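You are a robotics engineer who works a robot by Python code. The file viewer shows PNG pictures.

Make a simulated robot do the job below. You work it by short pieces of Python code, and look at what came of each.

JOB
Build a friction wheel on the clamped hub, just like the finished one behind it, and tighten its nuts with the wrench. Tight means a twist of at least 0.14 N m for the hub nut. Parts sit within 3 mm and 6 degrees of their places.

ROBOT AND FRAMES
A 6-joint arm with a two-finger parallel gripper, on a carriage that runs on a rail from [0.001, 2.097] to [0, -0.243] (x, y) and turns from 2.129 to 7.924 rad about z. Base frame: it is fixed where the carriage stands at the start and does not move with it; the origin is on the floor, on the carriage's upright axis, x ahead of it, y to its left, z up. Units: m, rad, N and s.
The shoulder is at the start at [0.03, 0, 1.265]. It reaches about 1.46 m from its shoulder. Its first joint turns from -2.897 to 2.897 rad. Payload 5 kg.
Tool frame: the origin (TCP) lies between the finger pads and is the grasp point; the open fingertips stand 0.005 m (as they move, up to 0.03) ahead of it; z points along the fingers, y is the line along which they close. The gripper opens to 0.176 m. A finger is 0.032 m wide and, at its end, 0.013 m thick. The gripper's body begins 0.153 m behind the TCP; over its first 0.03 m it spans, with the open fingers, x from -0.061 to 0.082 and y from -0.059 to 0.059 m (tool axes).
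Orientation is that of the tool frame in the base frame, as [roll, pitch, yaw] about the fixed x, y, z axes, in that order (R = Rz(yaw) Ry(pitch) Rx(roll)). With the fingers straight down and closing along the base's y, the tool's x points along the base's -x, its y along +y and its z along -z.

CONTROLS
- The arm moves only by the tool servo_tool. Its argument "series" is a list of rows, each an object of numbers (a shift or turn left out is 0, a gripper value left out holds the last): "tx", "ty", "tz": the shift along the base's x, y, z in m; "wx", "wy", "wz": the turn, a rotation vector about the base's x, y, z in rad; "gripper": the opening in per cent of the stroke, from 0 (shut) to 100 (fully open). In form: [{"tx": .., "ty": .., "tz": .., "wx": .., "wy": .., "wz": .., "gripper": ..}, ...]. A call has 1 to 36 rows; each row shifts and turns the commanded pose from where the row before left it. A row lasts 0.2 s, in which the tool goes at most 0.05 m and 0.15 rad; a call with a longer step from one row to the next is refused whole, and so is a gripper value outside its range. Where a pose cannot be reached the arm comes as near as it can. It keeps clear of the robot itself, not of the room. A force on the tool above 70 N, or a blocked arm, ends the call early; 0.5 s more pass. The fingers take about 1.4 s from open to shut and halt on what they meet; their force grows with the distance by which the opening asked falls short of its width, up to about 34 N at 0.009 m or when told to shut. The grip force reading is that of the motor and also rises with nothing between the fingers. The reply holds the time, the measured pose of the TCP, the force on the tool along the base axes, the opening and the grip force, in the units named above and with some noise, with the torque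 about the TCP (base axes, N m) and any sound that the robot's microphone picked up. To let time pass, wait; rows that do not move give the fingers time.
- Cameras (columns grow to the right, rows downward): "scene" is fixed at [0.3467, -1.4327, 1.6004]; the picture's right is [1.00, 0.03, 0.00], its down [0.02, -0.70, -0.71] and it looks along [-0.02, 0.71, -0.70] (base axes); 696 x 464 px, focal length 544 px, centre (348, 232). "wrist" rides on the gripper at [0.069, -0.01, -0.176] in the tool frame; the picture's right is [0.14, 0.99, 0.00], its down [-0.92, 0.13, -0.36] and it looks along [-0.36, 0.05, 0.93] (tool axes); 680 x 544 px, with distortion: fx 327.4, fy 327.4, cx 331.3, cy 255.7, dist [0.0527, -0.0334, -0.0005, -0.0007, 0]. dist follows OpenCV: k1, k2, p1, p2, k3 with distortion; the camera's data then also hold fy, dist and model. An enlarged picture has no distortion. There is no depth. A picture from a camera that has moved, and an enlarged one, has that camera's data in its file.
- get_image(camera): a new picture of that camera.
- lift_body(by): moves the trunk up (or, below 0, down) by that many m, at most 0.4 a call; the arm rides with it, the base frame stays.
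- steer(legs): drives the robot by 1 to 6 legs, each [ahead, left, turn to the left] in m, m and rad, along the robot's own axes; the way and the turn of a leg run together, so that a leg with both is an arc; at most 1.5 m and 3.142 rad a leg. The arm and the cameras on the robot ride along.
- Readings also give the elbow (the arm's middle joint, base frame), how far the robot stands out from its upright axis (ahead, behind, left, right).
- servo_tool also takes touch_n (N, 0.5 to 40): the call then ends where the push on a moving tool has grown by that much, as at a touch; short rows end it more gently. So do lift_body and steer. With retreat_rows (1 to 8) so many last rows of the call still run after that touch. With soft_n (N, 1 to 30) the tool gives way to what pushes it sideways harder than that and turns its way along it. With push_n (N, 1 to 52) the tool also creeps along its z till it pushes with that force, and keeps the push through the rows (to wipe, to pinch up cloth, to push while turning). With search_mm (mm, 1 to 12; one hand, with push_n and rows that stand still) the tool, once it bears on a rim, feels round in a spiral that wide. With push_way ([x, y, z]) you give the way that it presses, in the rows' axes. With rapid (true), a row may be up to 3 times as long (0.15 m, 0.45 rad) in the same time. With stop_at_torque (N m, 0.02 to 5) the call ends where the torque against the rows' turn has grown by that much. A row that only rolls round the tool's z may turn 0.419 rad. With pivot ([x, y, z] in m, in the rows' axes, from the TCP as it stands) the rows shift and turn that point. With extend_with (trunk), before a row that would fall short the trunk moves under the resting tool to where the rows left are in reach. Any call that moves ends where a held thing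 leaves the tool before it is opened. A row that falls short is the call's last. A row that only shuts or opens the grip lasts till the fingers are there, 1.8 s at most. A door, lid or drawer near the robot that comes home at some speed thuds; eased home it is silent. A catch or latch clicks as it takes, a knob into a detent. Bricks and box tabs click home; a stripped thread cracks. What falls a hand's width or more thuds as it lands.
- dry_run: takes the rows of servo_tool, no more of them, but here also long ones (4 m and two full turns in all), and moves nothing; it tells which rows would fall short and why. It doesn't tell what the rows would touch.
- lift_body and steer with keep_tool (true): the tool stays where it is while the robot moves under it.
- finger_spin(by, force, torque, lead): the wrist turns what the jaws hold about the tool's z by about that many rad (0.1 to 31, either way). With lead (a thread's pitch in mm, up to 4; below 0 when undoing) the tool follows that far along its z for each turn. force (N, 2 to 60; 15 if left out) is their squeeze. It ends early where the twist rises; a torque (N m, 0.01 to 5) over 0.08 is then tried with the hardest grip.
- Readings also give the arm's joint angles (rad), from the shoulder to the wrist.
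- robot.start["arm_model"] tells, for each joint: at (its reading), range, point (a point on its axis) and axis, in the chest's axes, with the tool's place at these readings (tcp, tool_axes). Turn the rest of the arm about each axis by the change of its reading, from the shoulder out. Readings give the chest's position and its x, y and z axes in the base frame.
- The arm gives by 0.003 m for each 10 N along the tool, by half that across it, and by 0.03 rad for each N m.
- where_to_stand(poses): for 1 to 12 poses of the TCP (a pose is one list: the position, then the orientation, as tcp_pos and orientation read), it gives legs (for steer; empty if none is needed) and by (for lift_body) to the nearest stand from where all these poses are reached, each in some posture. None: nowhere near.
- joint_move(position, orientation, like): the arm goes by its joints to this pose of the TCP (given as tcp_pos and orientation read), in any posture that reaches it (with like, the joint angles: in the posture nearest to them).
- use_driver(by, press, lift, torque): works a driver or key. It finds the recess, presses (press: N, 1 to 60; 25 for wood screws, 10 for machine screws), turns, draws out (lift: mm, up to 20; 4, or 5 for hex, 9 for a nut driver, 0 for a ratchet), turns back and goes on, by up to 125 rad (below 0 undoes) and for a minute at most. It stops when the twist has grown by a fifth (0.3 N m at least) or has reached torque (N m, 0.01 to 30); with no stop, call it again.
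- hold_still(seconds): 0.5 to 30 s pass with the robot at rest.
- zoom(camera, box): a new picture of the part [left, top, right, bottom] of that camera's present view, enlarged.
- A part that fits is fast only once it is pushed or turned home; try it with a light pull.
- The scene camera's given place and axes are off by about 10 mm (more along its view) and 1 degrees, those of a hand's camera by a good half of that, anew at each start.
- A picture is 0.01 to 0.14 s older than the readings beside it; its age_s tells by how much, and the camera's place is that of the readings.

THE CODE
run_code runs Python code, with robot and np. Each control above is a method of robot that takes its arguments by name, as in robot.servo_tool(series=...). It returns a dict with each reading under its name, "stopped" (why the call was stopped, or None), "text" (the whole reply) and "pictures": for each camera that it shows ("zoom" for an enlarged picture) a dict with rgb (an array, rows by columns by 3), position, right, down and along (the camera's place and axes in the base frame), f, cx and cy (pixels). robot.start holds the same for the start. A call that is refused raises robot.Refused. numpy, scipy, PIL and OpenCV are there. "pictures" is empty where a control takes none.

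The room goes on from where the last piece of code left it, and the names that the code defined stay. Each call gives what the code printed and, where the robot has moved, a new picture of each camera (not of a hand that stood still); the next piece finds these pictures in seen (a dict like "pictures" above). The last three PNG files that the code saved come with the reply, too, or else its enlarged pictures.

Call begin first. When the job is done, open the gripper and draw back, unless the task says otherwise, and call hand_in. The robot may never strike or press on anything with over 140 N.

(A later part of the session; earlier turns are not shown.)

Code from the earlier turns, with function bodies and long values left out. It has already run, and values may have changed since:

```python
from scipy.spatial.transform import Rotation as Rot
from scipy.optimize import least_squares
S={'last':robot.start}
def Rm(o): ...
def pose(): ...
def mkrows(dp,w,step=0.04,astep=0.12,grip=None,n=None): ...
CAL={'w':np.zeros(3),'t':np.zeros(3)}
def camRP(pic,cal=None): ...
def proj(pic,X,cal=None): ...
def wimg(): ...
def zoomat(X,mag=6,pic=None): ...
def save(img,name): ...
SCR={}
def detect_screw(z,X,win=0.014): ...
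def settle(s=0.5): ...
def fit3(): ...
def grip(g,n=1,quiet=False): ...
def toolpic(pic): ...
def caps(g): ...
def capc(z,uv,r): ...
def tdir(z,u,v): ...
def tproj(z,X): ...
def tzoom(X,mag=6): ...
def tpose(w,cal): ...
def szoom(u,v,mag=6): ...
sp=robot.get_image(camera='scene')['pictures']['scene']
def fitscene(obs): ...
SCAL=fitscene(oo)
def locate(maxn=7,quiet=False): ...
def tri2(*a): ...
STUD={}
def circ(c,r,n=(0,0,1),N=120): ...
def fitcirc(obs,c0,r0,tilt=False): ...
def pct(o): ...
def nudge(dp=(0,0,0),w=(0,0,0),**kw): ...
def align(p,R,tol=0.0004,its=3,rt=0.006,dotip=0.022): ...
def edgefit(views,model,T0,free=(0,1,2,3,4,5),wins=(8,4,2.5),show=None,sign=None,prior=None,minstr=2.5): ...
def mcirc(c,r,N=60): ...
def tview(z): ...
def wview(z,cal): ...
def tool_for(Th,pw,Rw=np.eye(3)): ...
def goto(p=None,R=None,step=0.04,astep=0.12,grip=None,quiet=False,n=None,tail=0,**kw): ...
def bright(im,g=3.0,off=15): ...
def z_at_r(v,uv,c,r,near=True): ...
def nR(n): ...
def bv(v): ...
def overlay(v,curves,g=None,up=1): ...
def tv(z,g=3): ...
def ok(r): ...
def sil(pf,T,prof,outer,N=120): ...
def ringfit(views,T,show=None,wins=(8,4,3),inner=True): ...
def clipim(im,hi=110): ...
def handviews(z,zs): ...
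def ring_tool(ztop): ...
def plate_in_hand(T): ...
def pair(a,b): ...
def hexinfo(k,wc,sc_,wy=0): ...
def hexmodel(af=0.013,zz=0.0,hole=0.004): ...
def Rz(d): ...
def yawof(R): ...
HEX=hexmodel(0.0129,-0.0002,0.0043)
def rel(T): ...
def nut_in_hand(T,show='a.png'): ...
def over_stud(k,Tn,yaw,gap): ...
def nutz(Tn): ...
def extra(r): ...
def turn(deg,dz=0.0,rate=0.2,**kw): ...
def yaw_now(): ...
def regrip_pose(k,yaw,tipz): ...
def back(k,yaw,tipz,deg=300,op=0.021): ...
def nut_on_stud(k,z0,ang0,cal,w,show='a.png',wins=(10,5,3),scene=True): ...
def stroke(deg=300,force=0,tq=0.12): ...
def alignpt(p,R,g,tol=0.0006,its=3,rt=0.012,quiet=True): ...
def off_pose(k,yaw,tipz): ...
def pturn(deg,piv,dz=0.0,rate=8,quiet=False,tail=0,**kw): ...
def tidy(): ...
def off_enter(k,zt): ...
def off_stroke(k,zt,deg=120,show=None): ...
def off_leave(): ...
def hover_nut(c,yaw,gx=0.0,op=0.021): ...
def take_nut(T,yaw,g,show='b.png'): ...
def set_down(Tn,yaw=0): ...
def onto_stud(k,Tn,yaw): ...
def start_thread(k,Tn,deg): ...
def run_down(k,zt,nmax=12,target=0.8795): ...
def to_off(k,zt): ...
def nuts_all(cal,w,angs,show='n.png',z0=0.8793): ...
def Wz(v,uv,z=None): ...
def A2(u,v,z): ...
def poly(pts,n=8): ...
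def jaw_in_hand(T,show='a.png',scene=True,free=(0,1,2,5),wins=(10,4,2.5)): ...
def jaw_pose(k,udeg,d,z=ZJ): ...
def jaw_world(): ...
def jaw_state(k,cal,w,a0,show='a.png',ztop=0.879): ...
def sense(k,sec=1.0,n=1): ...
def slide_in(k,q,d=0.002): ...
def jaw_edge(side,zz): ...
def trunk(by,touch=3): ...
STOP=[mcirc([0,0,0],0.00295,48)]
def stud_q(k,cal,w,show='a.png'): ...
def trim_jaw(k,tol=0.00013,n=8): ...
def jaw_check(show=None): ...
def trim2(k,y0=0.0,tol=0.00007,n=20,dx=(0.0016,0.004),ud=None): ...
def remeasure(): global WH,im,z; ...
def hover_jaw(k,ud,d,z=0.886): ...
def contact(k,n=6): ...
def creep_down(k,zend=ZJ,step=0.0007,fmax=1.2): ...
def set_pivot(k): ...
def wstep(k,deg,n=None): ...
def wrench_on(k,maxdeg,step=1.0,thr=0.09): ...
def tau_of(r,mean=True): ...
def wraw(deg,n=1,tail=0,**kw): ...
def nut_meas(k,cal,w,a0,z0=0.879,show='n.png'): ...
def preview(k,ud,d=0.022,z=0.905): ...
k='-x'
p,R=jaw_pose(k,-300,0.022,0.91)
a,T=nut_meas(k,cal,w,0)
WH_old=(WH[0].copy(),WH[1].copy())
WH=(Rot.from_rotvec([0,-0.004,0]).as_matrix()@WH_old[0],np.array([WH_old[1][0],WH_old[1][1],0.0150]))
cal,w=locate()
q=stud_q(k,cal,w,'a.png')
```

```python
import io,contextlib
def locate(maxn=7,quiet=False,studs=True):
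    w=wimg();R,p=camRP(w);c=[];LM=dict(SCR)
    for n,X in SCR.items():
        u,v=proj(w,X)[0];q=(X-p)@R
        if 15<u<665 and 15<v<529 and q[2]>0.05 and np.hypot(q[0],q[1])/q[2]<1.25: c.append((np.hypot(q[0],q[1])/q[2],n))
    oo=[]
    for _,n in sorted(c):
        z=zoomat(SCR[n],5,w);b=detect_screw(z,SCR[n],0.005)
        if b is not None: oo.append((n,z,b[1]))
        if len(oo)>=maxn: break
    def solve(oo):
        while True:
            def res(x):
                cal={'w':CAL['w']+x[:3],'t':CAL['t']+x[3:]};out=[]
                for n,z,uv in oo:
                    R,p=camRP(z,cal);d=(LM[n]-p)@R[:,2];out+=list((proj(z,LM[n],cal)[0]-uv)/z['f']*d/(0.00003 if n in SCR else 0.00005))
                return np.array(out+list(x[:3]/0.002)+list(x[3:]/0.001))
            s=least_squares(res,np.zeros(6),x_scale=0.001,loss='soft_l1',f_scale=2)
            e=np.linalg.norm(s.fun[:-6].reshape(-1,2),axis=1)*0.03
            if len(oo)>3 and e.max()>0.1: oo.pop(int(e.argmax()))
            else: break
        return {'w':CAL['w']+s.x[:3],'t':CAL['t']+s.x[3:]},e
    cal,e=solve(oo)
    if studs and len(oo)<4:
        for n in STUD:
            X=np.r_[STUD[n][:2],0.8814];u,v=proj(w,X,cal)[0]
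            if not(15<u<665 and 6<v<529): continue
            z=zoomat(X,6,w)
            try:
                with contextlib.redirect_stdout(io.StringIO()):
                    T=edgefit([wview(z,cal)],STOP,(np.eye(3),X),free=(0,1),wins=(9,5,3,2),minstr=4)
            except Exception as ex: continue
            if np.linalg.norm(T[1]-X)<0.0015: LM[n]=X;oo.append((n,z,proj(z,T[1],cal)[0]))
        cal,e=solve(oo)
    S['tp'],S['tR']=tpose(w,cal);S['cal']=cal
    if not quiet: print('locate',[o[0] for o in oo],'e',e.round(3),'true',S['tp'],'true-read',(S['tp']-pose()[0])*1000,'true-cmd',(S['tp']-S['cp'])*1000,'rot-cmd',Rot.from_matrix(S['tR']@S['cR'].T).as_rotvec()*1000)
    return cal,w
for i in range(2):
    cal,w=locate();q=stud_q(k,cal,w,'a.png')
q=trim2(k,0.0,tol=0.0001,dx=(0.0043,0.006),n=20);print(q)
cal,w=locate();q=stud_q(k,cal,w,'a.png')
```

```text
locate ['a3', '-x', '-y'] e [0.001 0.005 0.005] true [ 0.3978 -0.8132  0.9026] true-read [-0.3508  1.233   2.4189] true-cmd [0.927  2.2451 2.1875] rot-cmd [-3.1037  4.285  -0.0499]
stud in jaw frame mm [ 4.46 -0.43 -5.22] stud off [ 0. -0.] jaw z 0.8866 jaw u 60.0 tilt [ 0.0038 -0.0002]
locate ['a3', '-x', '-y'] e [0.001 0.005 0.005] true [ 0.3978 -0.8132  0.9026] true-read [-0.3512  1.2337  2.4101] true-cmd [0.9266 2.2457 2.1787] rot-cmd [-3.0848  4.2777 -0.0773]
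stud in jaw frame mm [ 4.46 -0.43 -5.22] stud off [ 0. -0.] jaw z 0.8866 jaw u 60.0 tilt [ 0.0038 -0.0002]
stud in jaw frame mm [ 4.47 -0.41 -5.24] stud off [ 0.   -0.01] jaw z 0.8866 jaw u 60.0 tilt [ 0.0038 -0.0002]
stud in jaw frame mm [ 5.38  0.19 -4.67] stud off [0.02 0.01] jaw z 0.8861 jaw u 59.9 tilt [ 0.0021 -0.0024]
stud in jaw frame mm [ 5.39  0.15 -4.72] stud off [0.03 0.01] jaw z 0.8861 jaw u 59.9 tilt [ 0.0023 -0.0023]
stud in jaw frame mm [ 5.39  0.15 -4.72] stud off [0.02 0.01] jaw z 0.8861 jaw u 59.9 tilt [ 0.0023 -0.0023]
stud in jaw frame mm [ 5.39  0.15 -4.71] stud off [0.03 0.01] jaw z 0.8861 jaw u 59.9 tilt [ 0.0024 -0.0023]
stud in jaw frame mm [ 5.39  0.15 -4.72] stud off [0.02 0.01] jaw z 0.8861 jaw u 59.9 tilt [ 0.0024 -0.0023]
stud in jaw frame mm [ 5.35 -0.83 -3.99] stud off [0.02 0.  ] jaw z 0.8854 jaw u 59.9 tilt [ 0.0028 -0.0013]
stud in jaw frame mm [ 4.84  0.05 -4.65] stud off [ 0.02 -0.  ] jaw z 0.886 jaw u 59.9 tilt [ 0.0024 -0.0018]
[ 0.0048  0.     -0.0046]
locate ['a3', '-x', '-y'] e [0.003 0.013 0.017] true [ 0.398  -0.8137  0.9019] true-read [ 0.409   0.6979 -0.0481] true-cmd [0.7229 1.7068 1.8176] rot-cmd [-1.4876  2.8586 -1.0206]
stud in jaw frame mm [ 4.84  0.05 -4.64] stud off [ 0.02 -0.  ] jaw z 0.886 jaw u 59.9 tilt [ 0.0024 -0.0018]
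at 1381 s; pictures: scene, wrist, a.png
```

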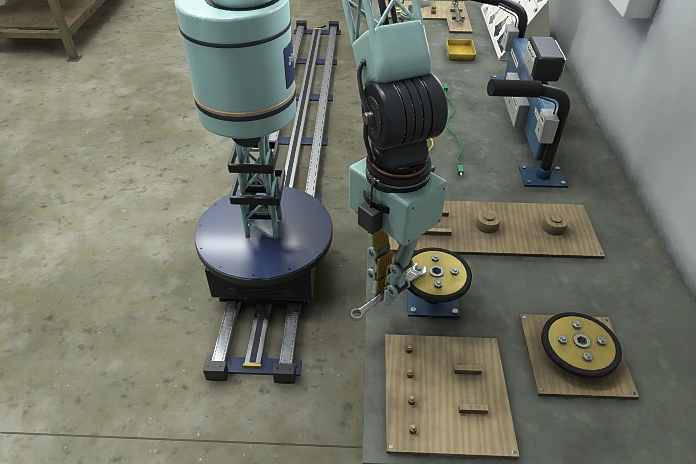

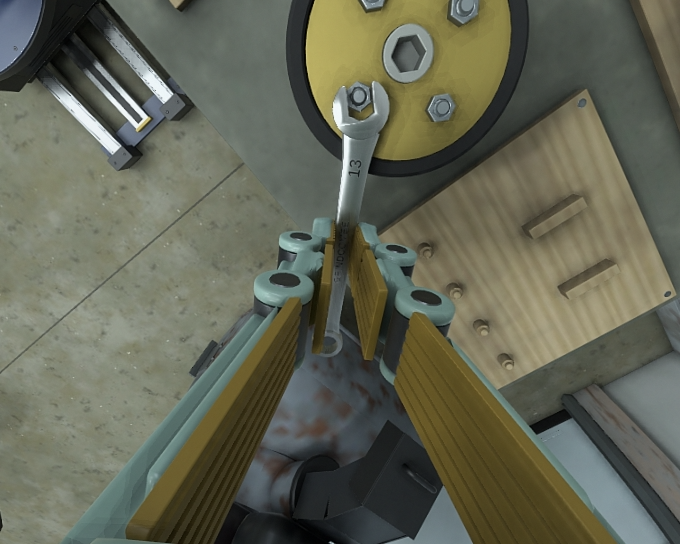

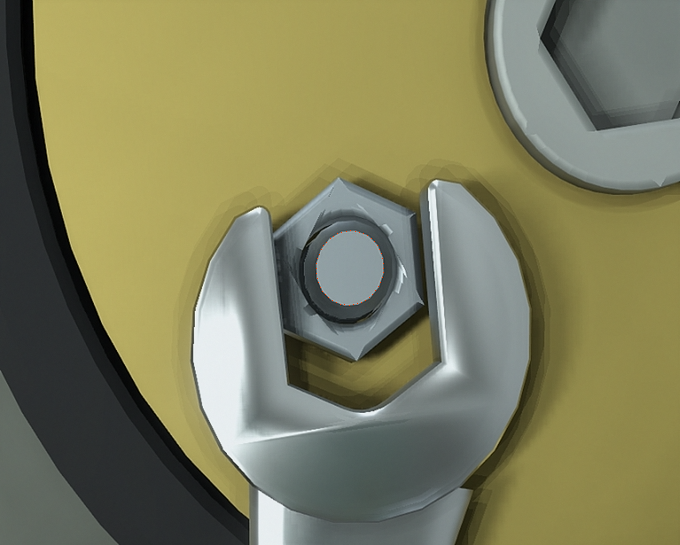

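```python
print(creep_down(k))
```

```text
stud in jaw frame mm [ 4.87  0.09 -4.12] stud off [ 0.02 -0.  ] jaw z 0.8855 jaw u 59.9 tilt [ 0.0024 -0.0015]
   F [ 0.17  0.23 -0.89] None
stud in jaw frame mm [ 4.89  0.1  -3.06] stud off [ 0.02 -0.01] jaw z 0.8845 jaw u 59.9 tilt [ 0.003  -0.0013]
   F [-0.25  0.01 -0.72] None
stud in jaw frame mm [ 4.88  0.1  -2.99] stud off [ 0.01 -0.  ] jaw z 0.8844 jaw u 59.9 tilt [ 0.0029 -0.0012]
   F [ 0.1   0.06 -0.71] None
stud in jaw frame mm [ 4.91  0.2  -1.3 ] stud off [ 0.04 -0.  ] jaw z 0.8827 jaw u 59.9 tilt [ 0.002  -0.0014]
   F [-0.15 -0.06 -1.07] None
stud in jaw frame mm [ 4.92  0.19 -1.31] stud off [ 0.04 -0.  ] jaw z 0.8827 jaw u 59.9 tilt [ 0.002  -0.0015]
   F [-0.2   0.02 -0.54] None
stud in jaw frame mm [ 4.96  0.2  -0.3 ] stud off [0.01 0.01] jaw z 0.8817 jaw u 59.9 tilt [ 0.0025 -0.0016]
   F [ 0.02 -0.12 -0.71] None
stud in jaw frame mm [4.98 0.19 1.06] stud off [ 0.02 -0.01] jaw z 0.8803 jaw u 60.0 tilt [ 0.003  -0.0008]
   F [-0.16  0.04 -1.02] None
True
at 1390 s; pictures: scene, wrist, b.png
```

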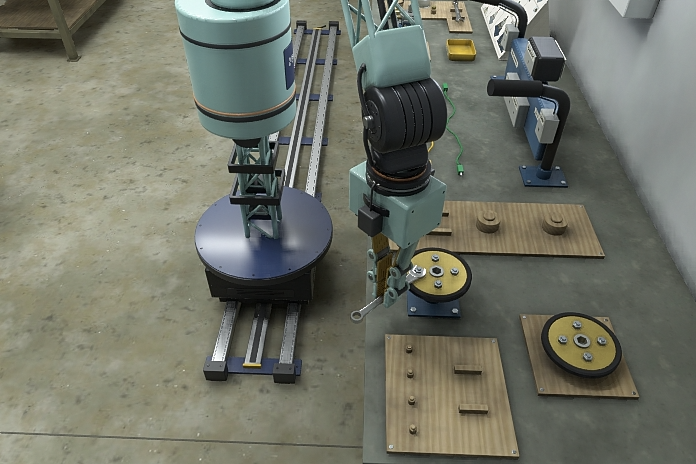

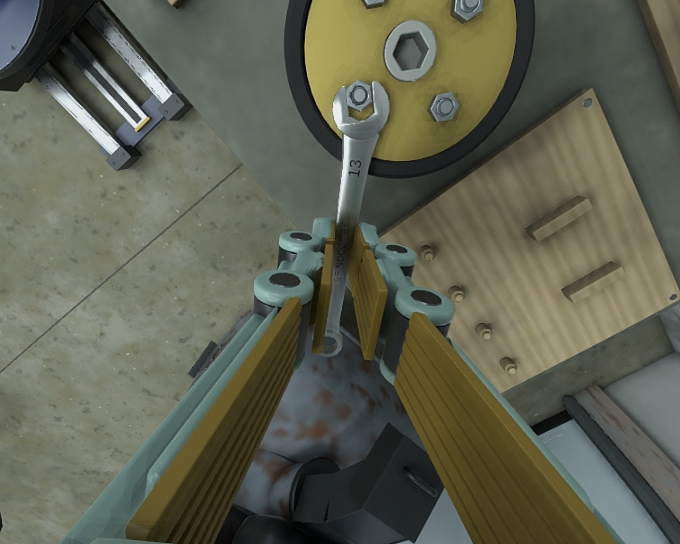

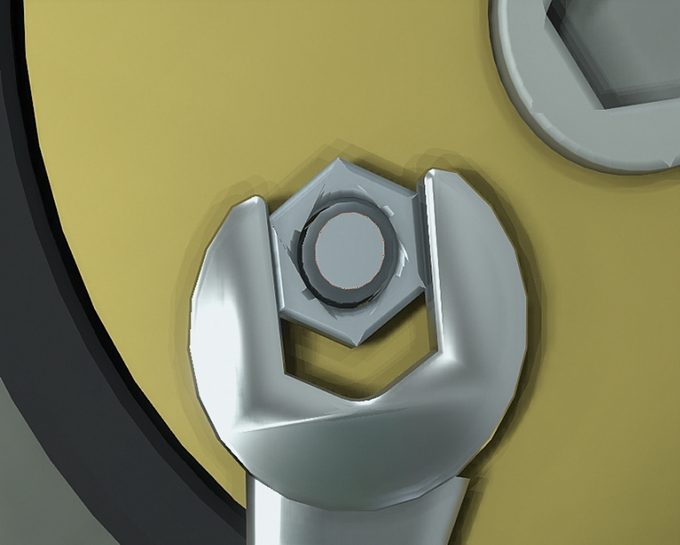

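```python
LOG2={n:[] for n in STUD}
def sound(r):
    return [l for l in r['text'].split('\n') if any(s in l.lower() for s in('sound','heard','crack','click','thud'))]
def swing(k,total,step=3.0,thr=0.30):
    a0=S['ang'];out=[];hist=[]
    while a0-S['ang']<total-1e-6:
        r=wraw(-step,1);t0,f0,z0=tau_of(r,False);s=sound(r)
        r2=settle(0.5);t1,f1,z1=tau_of(r2);s+=sound(r2)
        F=np.array(r2['mean force'])
        LOG2[k].append((S['ang'],t0,t1,f1,z1,F[2]));hist.append(t0)
        out.append(f'{S["ang"]:.0f}: {t0:.2f} {t1:.2f} (F{np.hypot(F[0],F[1]):.1f},{F[2]:.1f})')
        if s: out.append(str(s));break
        if np.linalg.norm(F)>9 or abs(F[2]+0.7)>2.5: out.append('big force');break
        if t0>0.6 or (len(hist)>=3 and np.mean(hist[-3:])>thr): out.append('TIGHT');break
    print(' | '.join(out))
Rj,Oj=jaw_world()
r=nudge(Rj[:,0]*0.0012+[0,0,-0.0004],quiet=True);settle(0.6)
cal,w=locate();q=stud_q(k,cal,w,None)
set_pivot(k)
swing(k,45)
cal,w=locate();q=stud_q(k,cal,w,'a.png')
```

```text
locate ['a3', '-x', '-y'] e [0.001 0.012 0.014] true [ 0.3981 -0.8129  0.896 ] true-read [-0.3327  2.5044  0.7199] true-cmd [0.1805 1.4745 1.9952] rot-cmd [-1.1405  2.4152 -2.0857]
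stud in jaw frame mm [ 4.13 -0.19  1.15] stud off [0.02 0.01] jaw z 0.8803 jaw u 59.9 tilt [ 0.002  -0.0021]
57: 0.09 -0.01 (F0.2,-0.8) | 54: 0.00 0.10 (F0.9,-0.4) | 51: 0.07 0.04 (F0.4,-0.5) | 48: -0.06 0.01 (F0.8,-0.6) | 45: -0.03 -0.02 (F0.5,-0.9) | 42: 0.05 -0.05 (F0.1,-1.1) | 39: 0.04 -0.01 (F0.6,-0.7) | 36: 0.17 0.02 (F0.7,-0.6) | 33: 0.09 0.03 (F1.1,-0.8) | 30: 0.21 0.01 (F1.0,-0.9) | 27: 0.06 -0.02 (F0.3,-0.7) | 24: 0.14 -0.02 (F0.6,-0.9) | 21: 0.04 -0.05 (F0.4,-0.8) | 18: 0.08 0.04 (F0.1,-0.5) | 15: 0.19 0.02 (F0.3,-0.6)
locate ['a2', 'c1', '-x', '-y', '+y'] e [0.008 0.008 0.041 0.021 0.024] true [ 0.3733 -0.7541  0.8959] true-read [0.5344 2.1252 1.3999] true-cmd [1.1347 1.0889 1.8752] rot-cmd [ 2.3697 -0.4853  2.8858]
stud in jaw frame mm [3.2  0.01 1.01] stud off [0.06 0.  ] jaw z 0.8804 jaw u 15.1 tilt [-0.0031 -0.0044]
at 1408 s; pictures: scene, wrist, a.png
```

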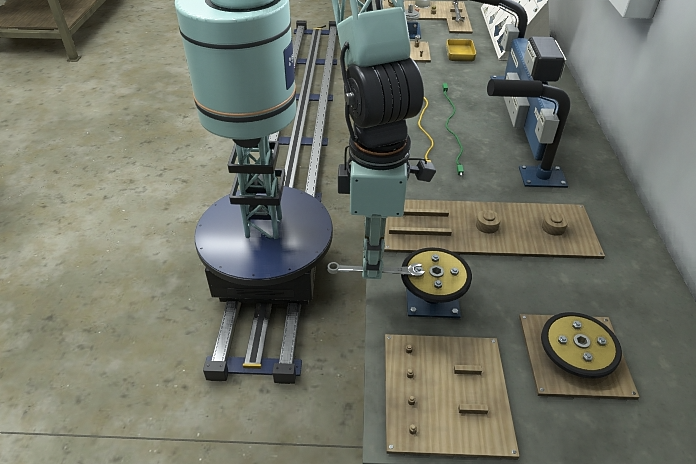

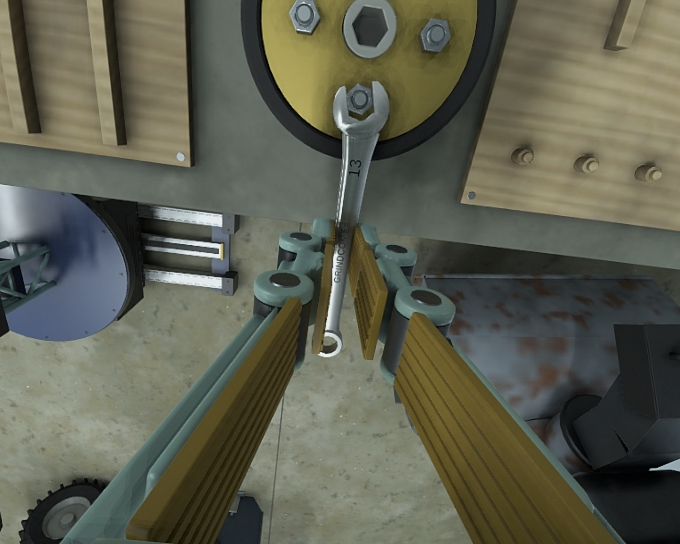

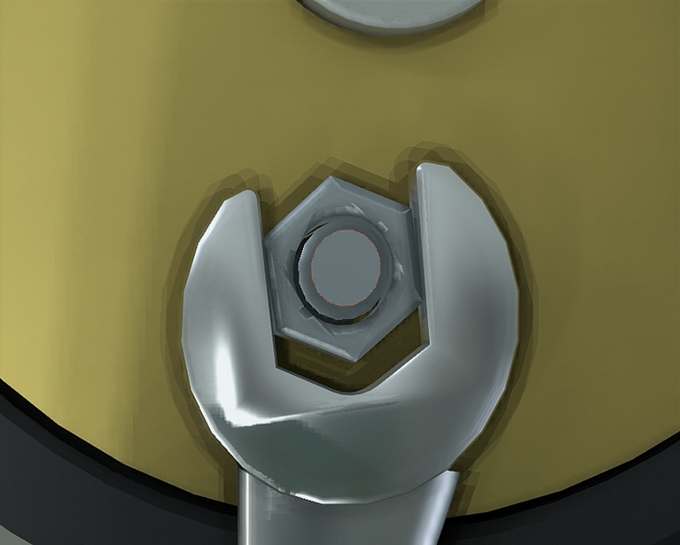

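```python
set_pivot(k)
swing(k,45)
cal,w=locate();q=stud_q(k,cal,w,'a.png')
print(S['last']['joint angles'])
```

```text
12: 0.11 0.02 (F0.7,-0.8) | 9: 0.06 0.01 (F0.3,-1.1) | 6: 0.03 -0.05 (F0.4,-1.0) | 3: -0.03 0.06 (F0.3,-1.4) | 0: 0.04 0.05 (F0.7,-0.9) | -3: 0.00 0.04 (F0.5,-0.8) | -6: -0.02 -0.02 (F0.7,-0.5) | -9: -0.04 -0.01 (F0.2,-1.2) | -12: -0.01 -0.00 (F0.5,-0.5) | -15: -0.04 -0.08 (F0.6,-1.0) | -18: 0.15 0.07 (F0.6,-0.8) | -21: 0.03 0.08 (F1.8,-0.4) | -24: 0.08 0.10 (F1.0,-1.0) | -27: -0.03 -0.00 (F1.1,-0.7) | -30: 0.01 0.07 (F2.0,0.1)
locate ['c1', 'c2', 'a2', '-x', '+y'] e [0.012 0.01  0.006 0.028 0.034] true [ 0.397  -0.6948  0.895 ] true-read [1.7957 1.0751 0.9012] true-cmd [1.6464 0.8718 0.9765] rot-cmd [-4.1842  0.8029  1.7777]
stud in jaw frame mm [2.65 0.16 1.77] stud off [0.04 0.01] jaw z 0.8796 jaw u -29.9 tilt [-0.0025  0.0046]
[1.084, 0.887, 0.0, 1.778, -0.01, 0.48, 2.862]
at 1424 s; pictures: scene, wrist, a.png
```

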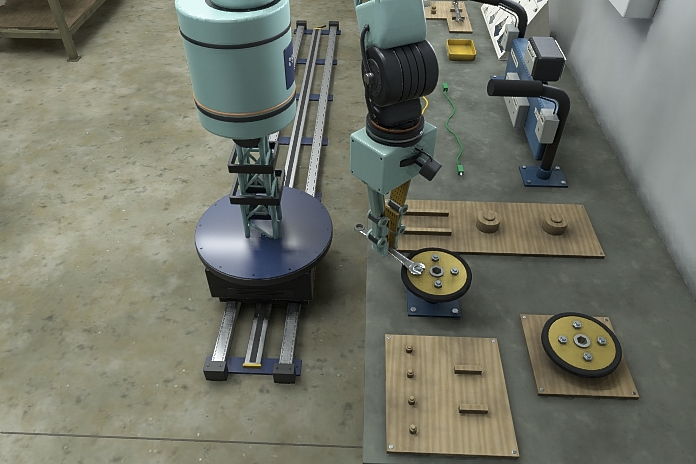

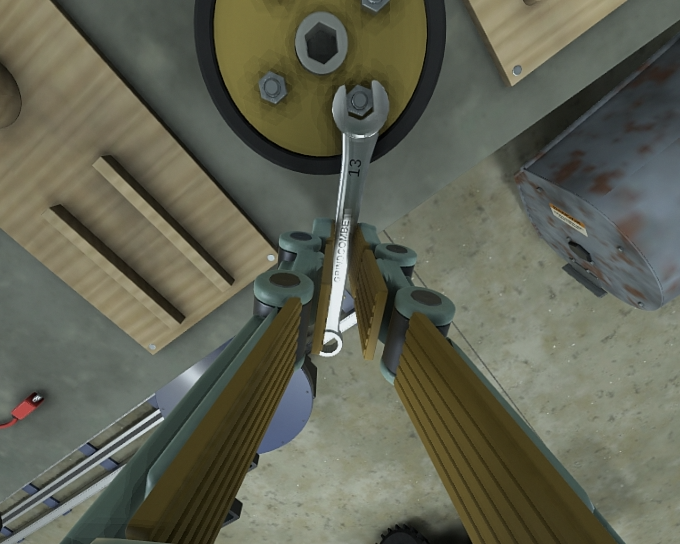

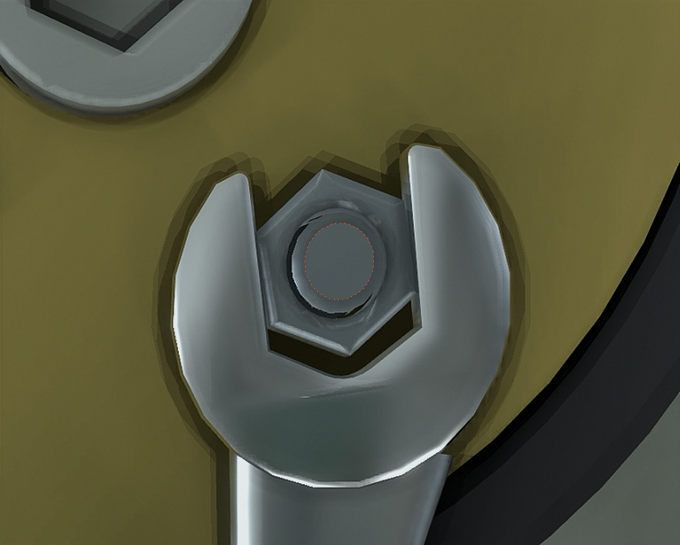

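```python
def release(k,back=4):
    set_pivot(k);wraw(back,back,2);settle(0.6)
    cal,w=locate(quiet=True);q=stud_q(k,cal,w,None);tau,F,T=sense(k,0.6,2);print('before lift',round(tau,3),F.round(2))
    r=nudge([0,0,0.009],step=0.001,touch_n=3,quiet=True);assert ok(r),r['stopped']
    tau,F,T=sense(k,0.6,1);print('after lift',F.round(2));assert np.linalg.norm(F-[0,0,-0.7])<1.0
    r=nudge([0,0,0.021],step=0.01,quiet=True);settle(0.5);return locate(quiet=True)
def arc_to(k,ud,d=0.022,z=0.91):
    # ud is unwrapped (S['ang'] convention given by U0); go in steps of <=40 deg
    u0=U['u'];n=max(1,int(np.ceil(abs(ud-u0)/40)))
    off=S['cp']-S['tp'];dR=S['cR']@S['tR'].T
    for i in range(1,n+1):
        p,R=jaw_pose(k,u0+(ud-u0)*i/n,d,z)
        r=goto(p+off,dR@R,step=0.025,astep=0.1,quiet=True);assert ok(r),r['stopped']
    U['u']=ud;settle(0.6);return locate()
U={'u':-390}
cal,w=release(k,3)
cal,w=arc_to(k,-266)
a,T=nut_meas(k,cal,w,34);print(a)
```

```text
stud in jaw frame mm [2.76 0.02 1.42] stud off [0.03 0.02] jaw z 0.88 jaw u -27.3 tilt [-0.0063 -0.0028]
before lift 0.023 [-0.06 -0.31 -0.61]
after lift [-0.22  0.13 -0.78]
locate ['a2', 'a1', 'a3', 'b1', 'b2'] e [0.006 0.004 0.013 0.006 0.013] true [ 0.441  -0.8529  0.9264] true-read [-0.6019  1.7347  2.1296] true-cmd [-0.5921  1.6504  1.5868] rot-cmd [-0.738  -5.8002 -1.1478]
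edgefit p [ 0.4568 -0.7524  0.879 ] rotvec deg [ 0.      0.     -0.1676] med px 0.29 n 72
33.832379270844484
at 1438 s; pictures: scene, wrist, n.png
```

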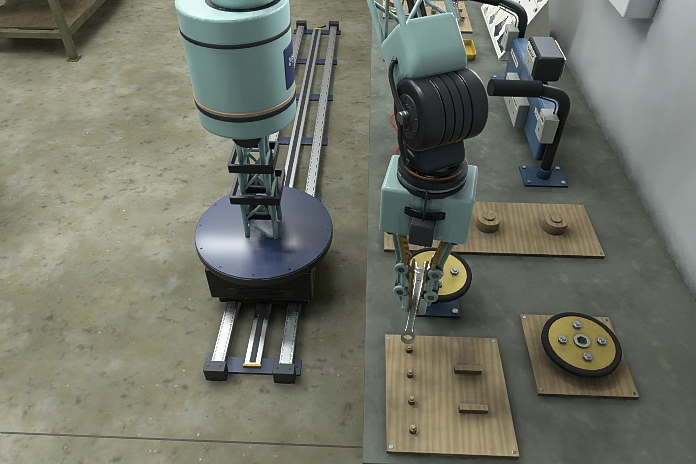

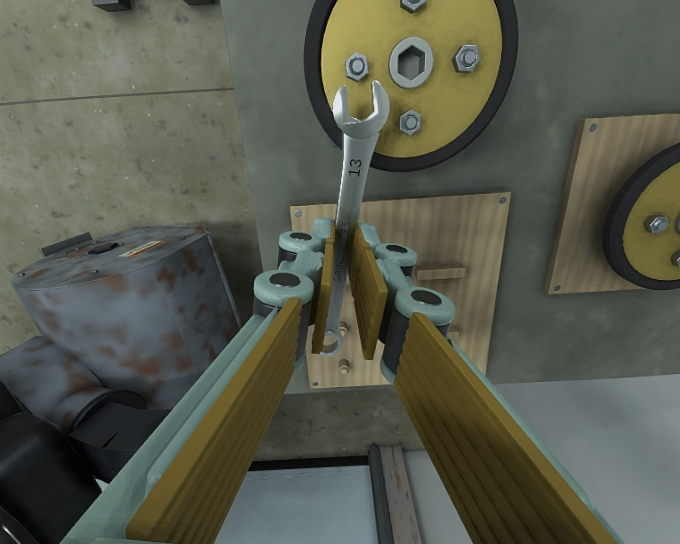

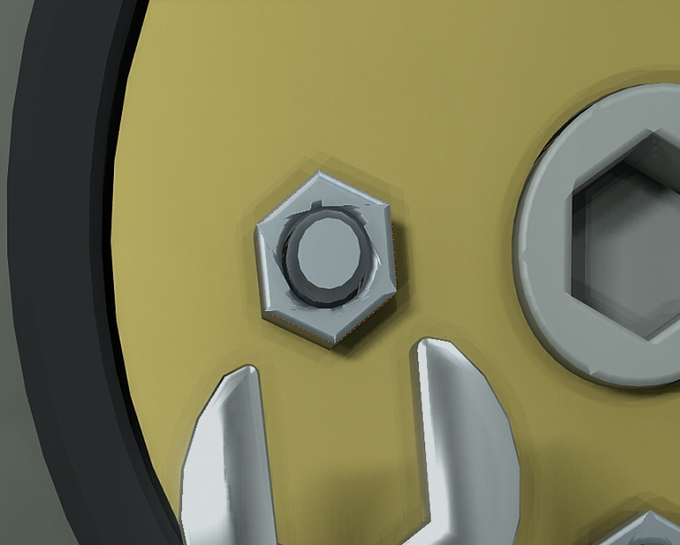

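```python
def engage(k,ud,n=30):
    buf=io.StringIO()
    with contextlib.redirect_stdout(buf):
        preview(k,ud,0.005,0.897)
        hover_jaw(k,ud,0.005)
        q=trim2(k,-0.00003,tol=0.0001,dx=(0.0043,0.006),n=n)
    L=buf.getvalue().strip().split('\n');print(len(L),'lines;',L[-1])
    if q is None: print('trim failed');return False
    buf=io.StringIO()
    with contextlib.redirect_stdout(buf):
        good=creep_down(k)
    L=buf.getvalue().strip().split('\n');print('\n'.join(L[-4:]))
    if not good: print('creep failed');return False
    Rj,Oj=jaw_world()
    r=nudge(Rj[:,0]*0.0010+[0,0,-0.0003],quiet=True);settle(0.6)
    cal,w=locate(quiet=True);q=stud_q(k,cal,w,'a.png');set_pivot(k);U['u']=ud
    print(sense(k,0.6,1));return True
print(engage(k,-266.2))
```

```text
31 lines; stud in jaw frame mm [ 5.75  0.07 -4.2 ] stud off [0.05 0.06] jaw z 0.8856 jaw u 93.7 tilt [-0.0032  0.0045]
stud in jaw frame mm [ 5.81  0.08 -3.  ] stud off [0.05 0.07] jaw z 0.8844 jaw u 93.7 tilt [-0.0029  0.0041]
   F [ 0.16  0.03 -0.62] None
stud in jaw frame mm [ 5.57  0.12 -2.74] stud off [0.08 0.06] jaw z 0.8841 jaw u 93.7 tilt [-0.0036 -0.0003]
   F [0.42 0.32 1.07] None
creep failed
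False
at 1476 s; pictures: scene, wrist, b.png
```

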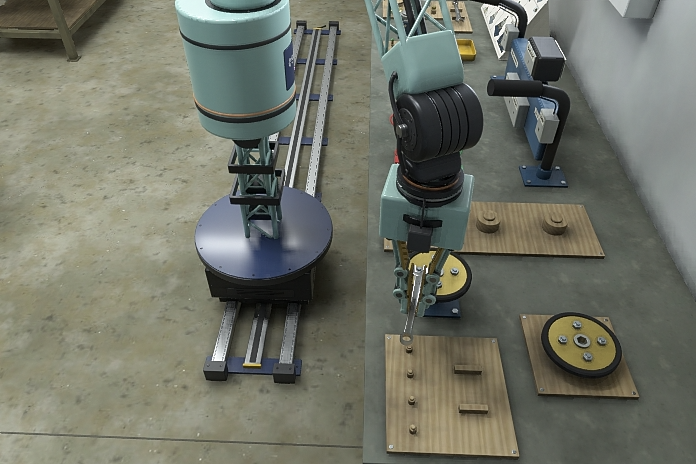

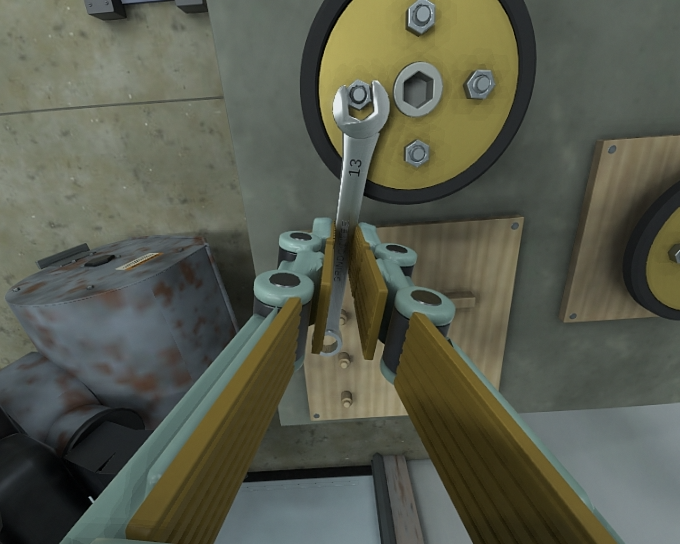

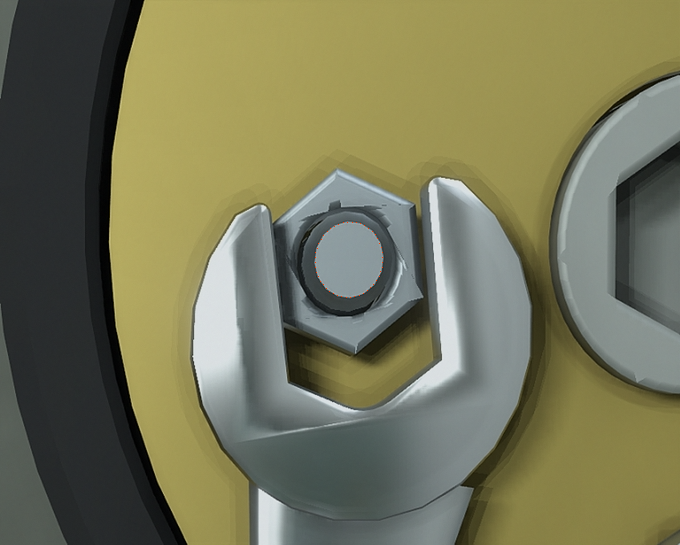

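```python
contact(k,4)
Rj,Oj=jaw_world()
for i in range(3):
    r=nudge(Rj[:,1]*0.0003,quiet=True);tau,F,T=sense(k,0.7,1)
    cal,w=locate(maxn=5,quiet=True);q=stud_q(k,cal,w,'a.png');print(F,T)
    if F[2]<0 or q[1]<-0.0002: break
```

```text
F jaw [ 0.33 -0.11  1.8 ] T jaw [ 0.009  0.009 -0.011] contact xy mm [-5.2  5.1]
stud in jaw frame mm [ 5.6   0.13 -2.66] stud off [0.1  0.09] jaw z 0.8841 jaw u 93.7 tilt [-0.0035  0.0002]
[-0.12  0.09  1.2 ] [ 0.14 -0.02 -0.01]
stud in jaw frame mm [ 5.61  0.1  -2.72] stud off [0.06 0.08] jaw z 0.8841 jaw u 93.7 tilt [-0.0036  0.0001]
[ 0.   -0.06  0.82] [ 0.13  0.01 -0.02]
stud in jaw frame mm [ 5.74 -0.3  -2.11] stud off [0.09 0.09] jaw z 0.8835 jaw u 93.5 tilt [-0.0041  0.0046]
[ 1.2   0.17 -0.76] [ 0.   -0.02 -0.14]
at 1482 s; pictures: scene, wrist, a.png
```

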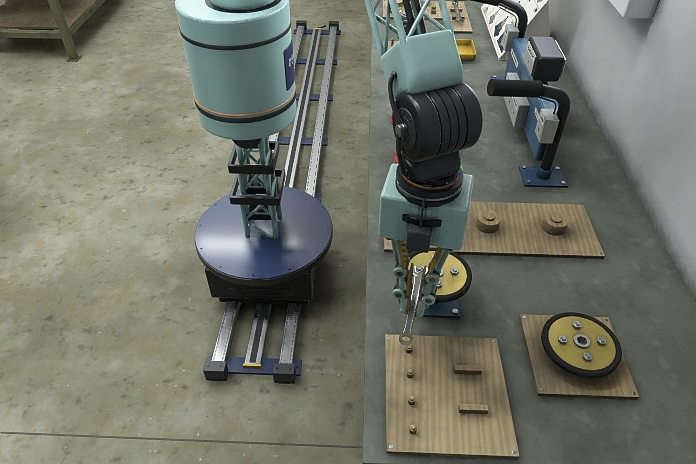

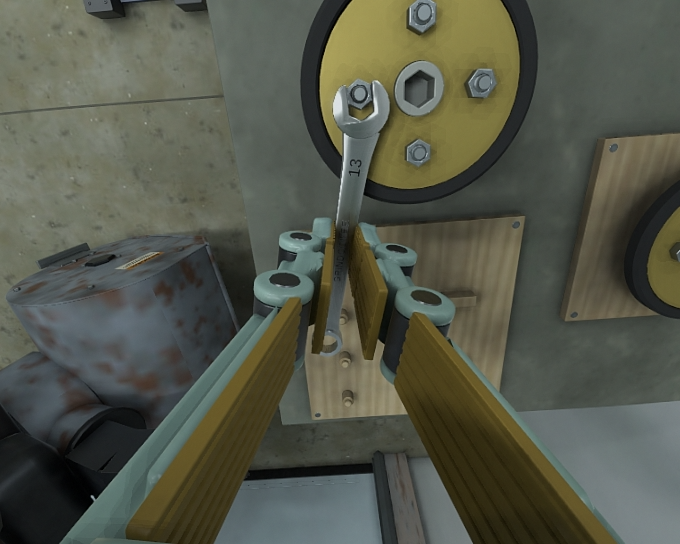

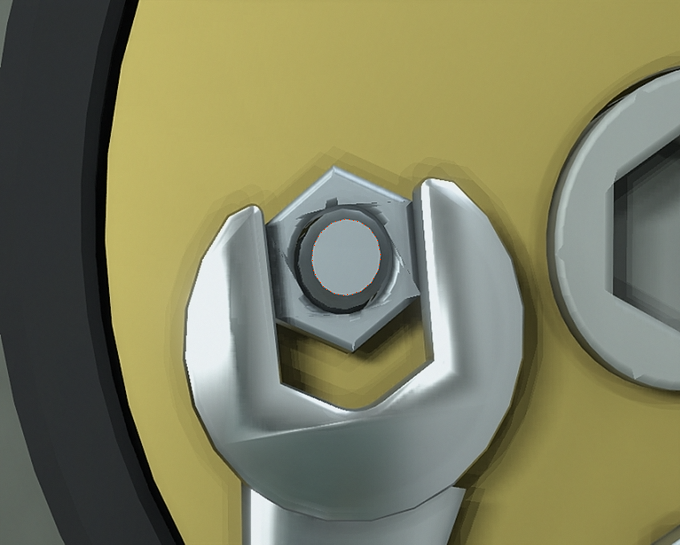

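```python
good=creep_down(k,fmax=1.5);print(good)
if good:
    Rj,Oj=jaw_world()
    r=nudge(Rj[:,0]*0.0018-Rj[:,1]*0.0002+[0,0,-0.0002],quiet=True);settle(0.6)
    cal,w=locate(quiet=True);q=stud_q(k,cal,w,None);set_pivot(k);print(sense(k,0.6,1))
    swing(k,36)
    cal,w=locate();q=stud_q(k,cal,w,'a.png')
```

```text
stud in jaw frame mm [ 5.73 -0.25 -0.7 ] stud off [0.05 0.08] jaw z 0.8821 jaw u 93.5 tilt [-0.0037  0.0051]
   F [ 0.85 -0.46 -0.94] None
stud in jaw frame mm [ 5.33 -0.3   0.69] stud off [0.06 0.07] jaw z 0.8807 jaw u 93.6 tilt [-0.0038  0.0045]
   F [ 0.84  0.19 -0.58] None
stud in jaw frame mm [ 5.31 -0.29  0.68] stud off [0.04 0.05] jaw z 0.8807 jaw u 93.6 tilt [-0.0036  0.0044]
   F [ 0.85 -0.07 -0.35] None
stud in jaw frame mm [ 5.33 -0.33  1.73] stud off [0.06 0.07] jaw z 0.8797 jaw u 93.3 tilt [-0.0048  0.0036]
   F [ 2.73  0.33 -0.17] None
True
stud in jaw frame mm [ 4.41 -0.31  2.11] stud off [0.05 0.06] jaw z 0.8793 jaw u 93.5 tilt [-0.0039  0.0047]
(np.float64(0.03183224083876664), array([ 1.18, -0.13, -0.87]), array([ 0.01, -0.04, -0.07]))
90: 0.02 0.12 (F2.0,-1.9) | 87: 0.04 -0.01 (F2.2,-0.8) | 84: 0.11 -0.00 (F1.6,-0.4) | 81: 0.15 -0.00 (F3.0,-1.1) | 78: -0.06 0.02 (F2.4,-0.4) | 75: 0.14 -0.01 (F3.7,-1.8) | 72: 0.13 0.01 (F2.4,-1.4) | 69: 0.04 0.05 (F3.2,-0.7) | 66: -0.02 0.05 (F2.3,-1.4) | 63: 0.07 0.07 (F2.5,-0.5) | 60: 0.20 0.06 (F2.8,-0.7) | 57: 0.19 0.12 (F2.5,-1.1)
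locate ['a3', '-x', '-y'] e [0.003 0.004 0.009] true [ 0.3961 -0.8101  0.8959] true-read [0.6515 1.4965 1.9551] true-cmd [0.5255 0.877  1.1992] rot-cmd [-5.6311 -1.7072  2.6598]
stud in jaw frame mm [ 3.67 -0.11  1.82] stud off [-0.  0.] jaw z 0.8796 jaw u 57.7 tilt [0.0002 0.0084]
at 1502 s; pictures: scene, wrist, b.png, a.png
```

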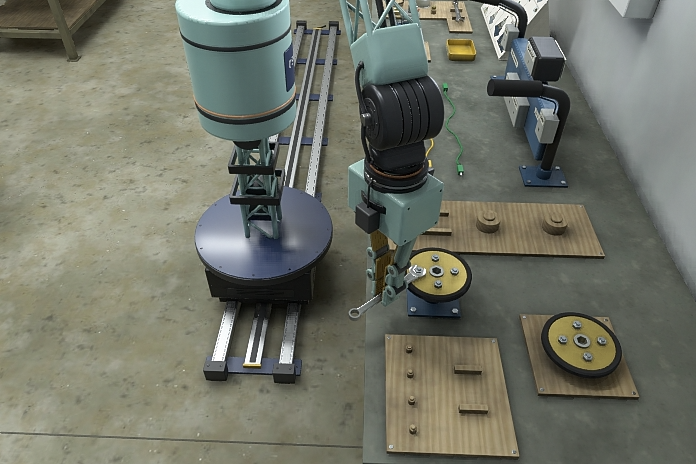

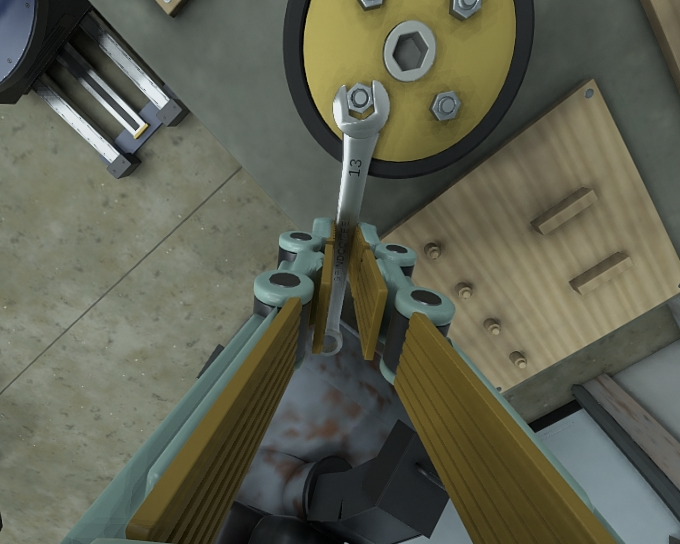

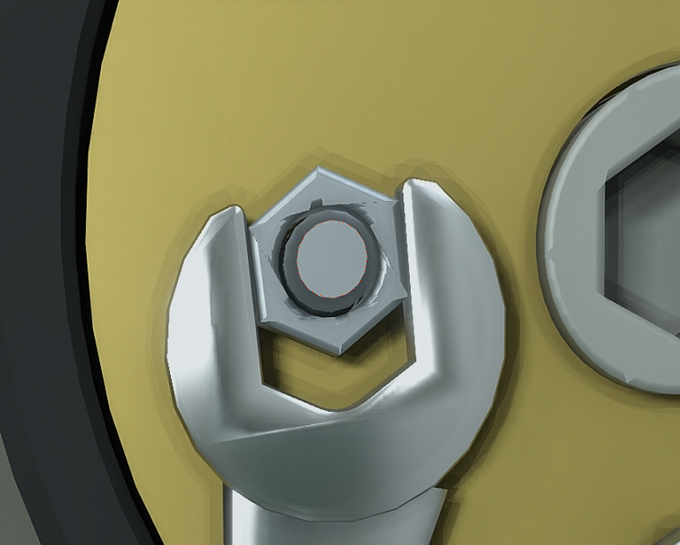

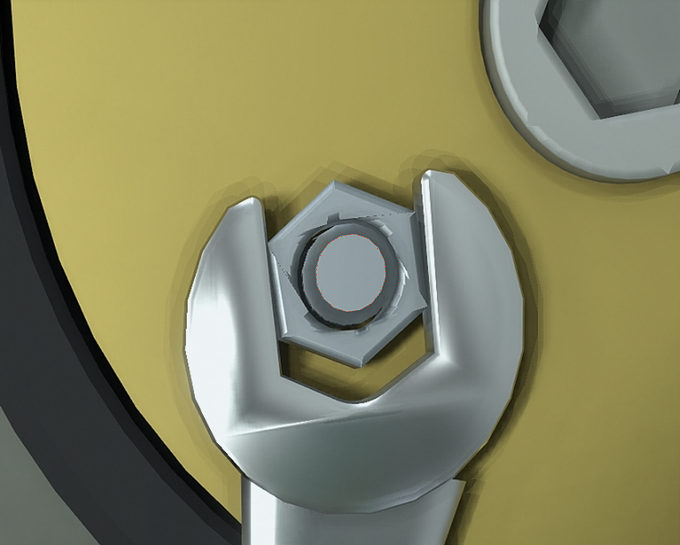

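```python
set_pivot(k)
swing(k,36,thr=0.36)
cal,w=locate();q=stud_q(k,cal,w,'a.png')
```

```text
55: 0.13 0.08 (F2.6,-0.8) | 52: 0.30 0.07 (F2.5,-0.8) | 49: -0.01 0.17 (F2.3,-0.7) | 46: 0.23 0.07 (F1.0,-0.7) | 43: 0.26 0.21 (F2.5,-1.7) | 40: 0.24 0.19 (F3.1,-2.0) | 37: 0.20 0.19 (F3.5,-0.8) | 34: 0.19 0.12 (F2.5,-1.6) | 31: 0.29 0.21 (F3.6,-2.3) | 28: 0.07 0.12 (F2.1,-0.8) | 25: 0.17 0.09 (F3.2,-1.1) | 22: 0.20 0.15 (F2.5,-0.3)
locate ['a2', 'c1', '-x', '-y'] e [0.008 0.005 0.036 0.042] true [ 0.3737 -0.7634  0.8953] true-read [-0.2014  1.0108  0.4073] true-cmd [0.5759 0.9052 0.6514] rot-cmd [ 0.793  -3.2232  1.2362]
stud in jaw frame mm [ 3.59 -0.09  1.87] stud off [ 0.05 -0.  ] jaw z 0.8795 jaw u 21.6 tilt [-0.0001  0.0003]
at 1516 s; pictures: scene, wrist, a.png
```

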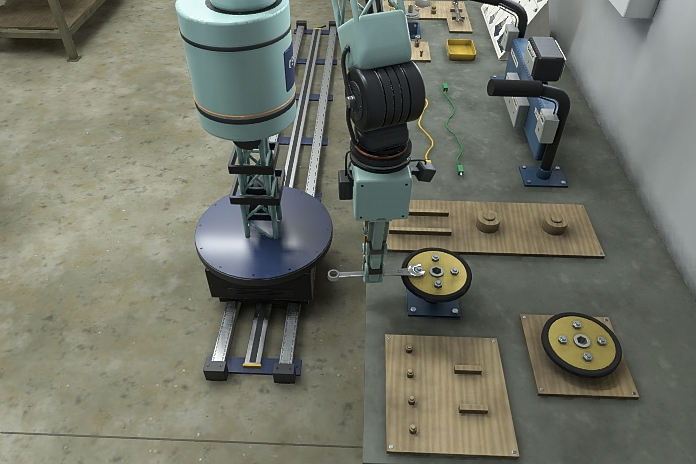

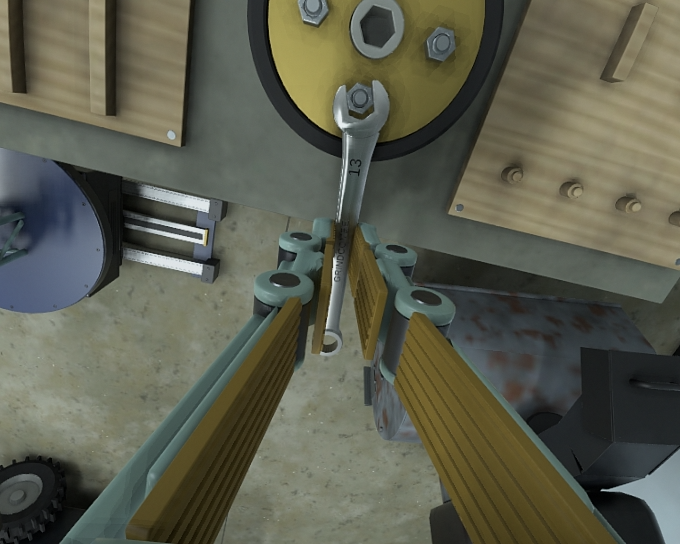

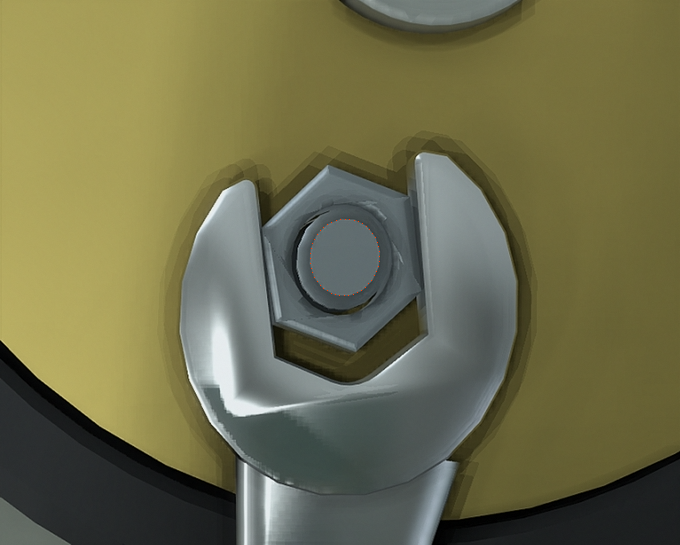

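```python
set_pivot(k)
swing(k,27,thr=0.33)
cal,w=locate();q=stud_q(k,cal,w,'a.png')
L=np.array(LOG2[k][30:]);
for i in range(0,len(L)-2,4): print(L[i:i+4,:3].mean(0).round(3))
```

```text
19: 0.36 0.17 (F2.7,-0.3) | 16: 0.30 0.19 (F2.3,-0.1) | 13: 0.16 0.18 (F2.4,-1.3) | 10: 0.34 0.17 (F3.3,-2.2) | 7: 0.14 0.17 (F3.3,-2.2) | 4: 0.32 0.22 (F2.7,-1.1) | 1: 0.23 0.17 (F2.6,-0.6) | -2: 0.44 0.32 (F2.7,-1.5) | TIGHT
locate ['c1', 'a2', 'c2', '-x', '-y', '+y'] e [0.014 0.011 0.007 0.038 0.025 0.02 ] true [ 0.3763 -0.7287  0.8955] true-read [0.2108 1.6016 1.1872] true-cmd [0.5294 0.8796 0.8313] rot-cmd [-0.5468 -1.2982  0.4783]
stud in jaw frame mm [3.68 0.04 1.85] stud off [0.06 0.02] jaw z 0.8796 jaw u -2.5 tilt [0.002  0.0003]
[85.972  0.079  0.025]
[73.972  0.062  0.017]
[61.972  0.113  0.075]
[50.153  0.165  0.097]
[38.153  0.222  0.179]
[26.153  0.185  0.143]
[14.073  0.29   0.179]
[2.073 0.284 0.219]
at 1524 s; pictures: scene, wrist, a.png
```

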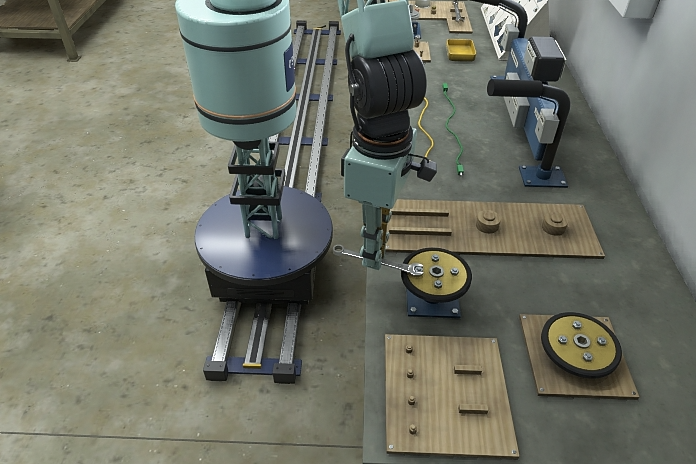

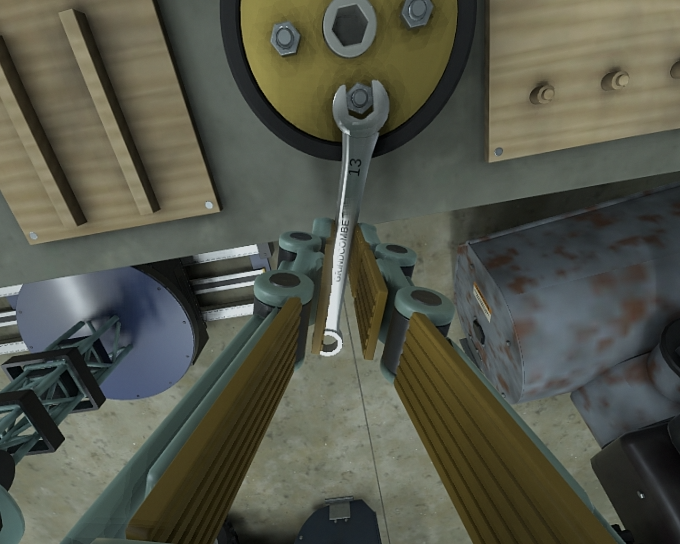

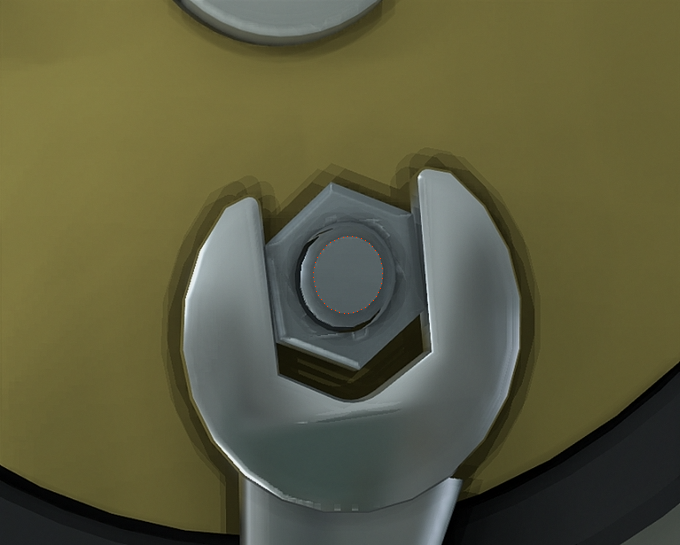

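```python
U['u']=-362.5
cal,w=release(k,6)
U['u']=-357
cal,w=arc_to(k,-280)
a,T=nut_meas(k,cal,w,4);print('-x',a)
k='-y'
cal,w=arc_to(k,-210)
a,T=nut_meas(k,cal,w,30);print('-y',a)
```

```text
stud in jaw frame mm [ 3.74 -0.27  1.76] stud off [ 0.06 -0.01] jaw z 0.8796 jaw u 3.5 tilt [0.0017 0.0021]
before lift 0.009 [ 0.18 -0.26 -0.71]
after lift [ 0.42 -0.07 -0.58]
locate ['a1', 'a3', 'a4', 'b1', 'b2'] e [0.021 0.01  0.037 0.013 0.014] true [ 0.4195 -0.8465  0.9255] true-read [ 0.0783  1.6155 -0.001 ] true-cmd [0.5955 2.052  0.6894] rot-cmd [-0.9585  0.2092 -3.1071]
edgefit p [ 0.4568 -0.7523  0.879 ] rotvec deg [ 0.      0.     -3.0944] med px 0.27 n 72
-x 0.9055696934945086
locate ['b2', 'a4', 'b3', 'b4', 'a2', 'a1'] e [0.015 0.054 0.025 0.007 0.011 0.009] true [ 0.564  -0.8519  0.9257] true-read [-0.8531 -0.6229  0.2044] true-cmd [-0.3126  1.6829  0.6145] rot-cmd [-1.8653  1.4966 -0.0254]
edgefit p [ 0.4885 -0.7842  0.879 ] rotvec deg [ 0.      0.     -0.4532] med px 0.46 n 68
-y 29.546836393369464
at 1541 s; pictures: scene, wrist, n.png
```

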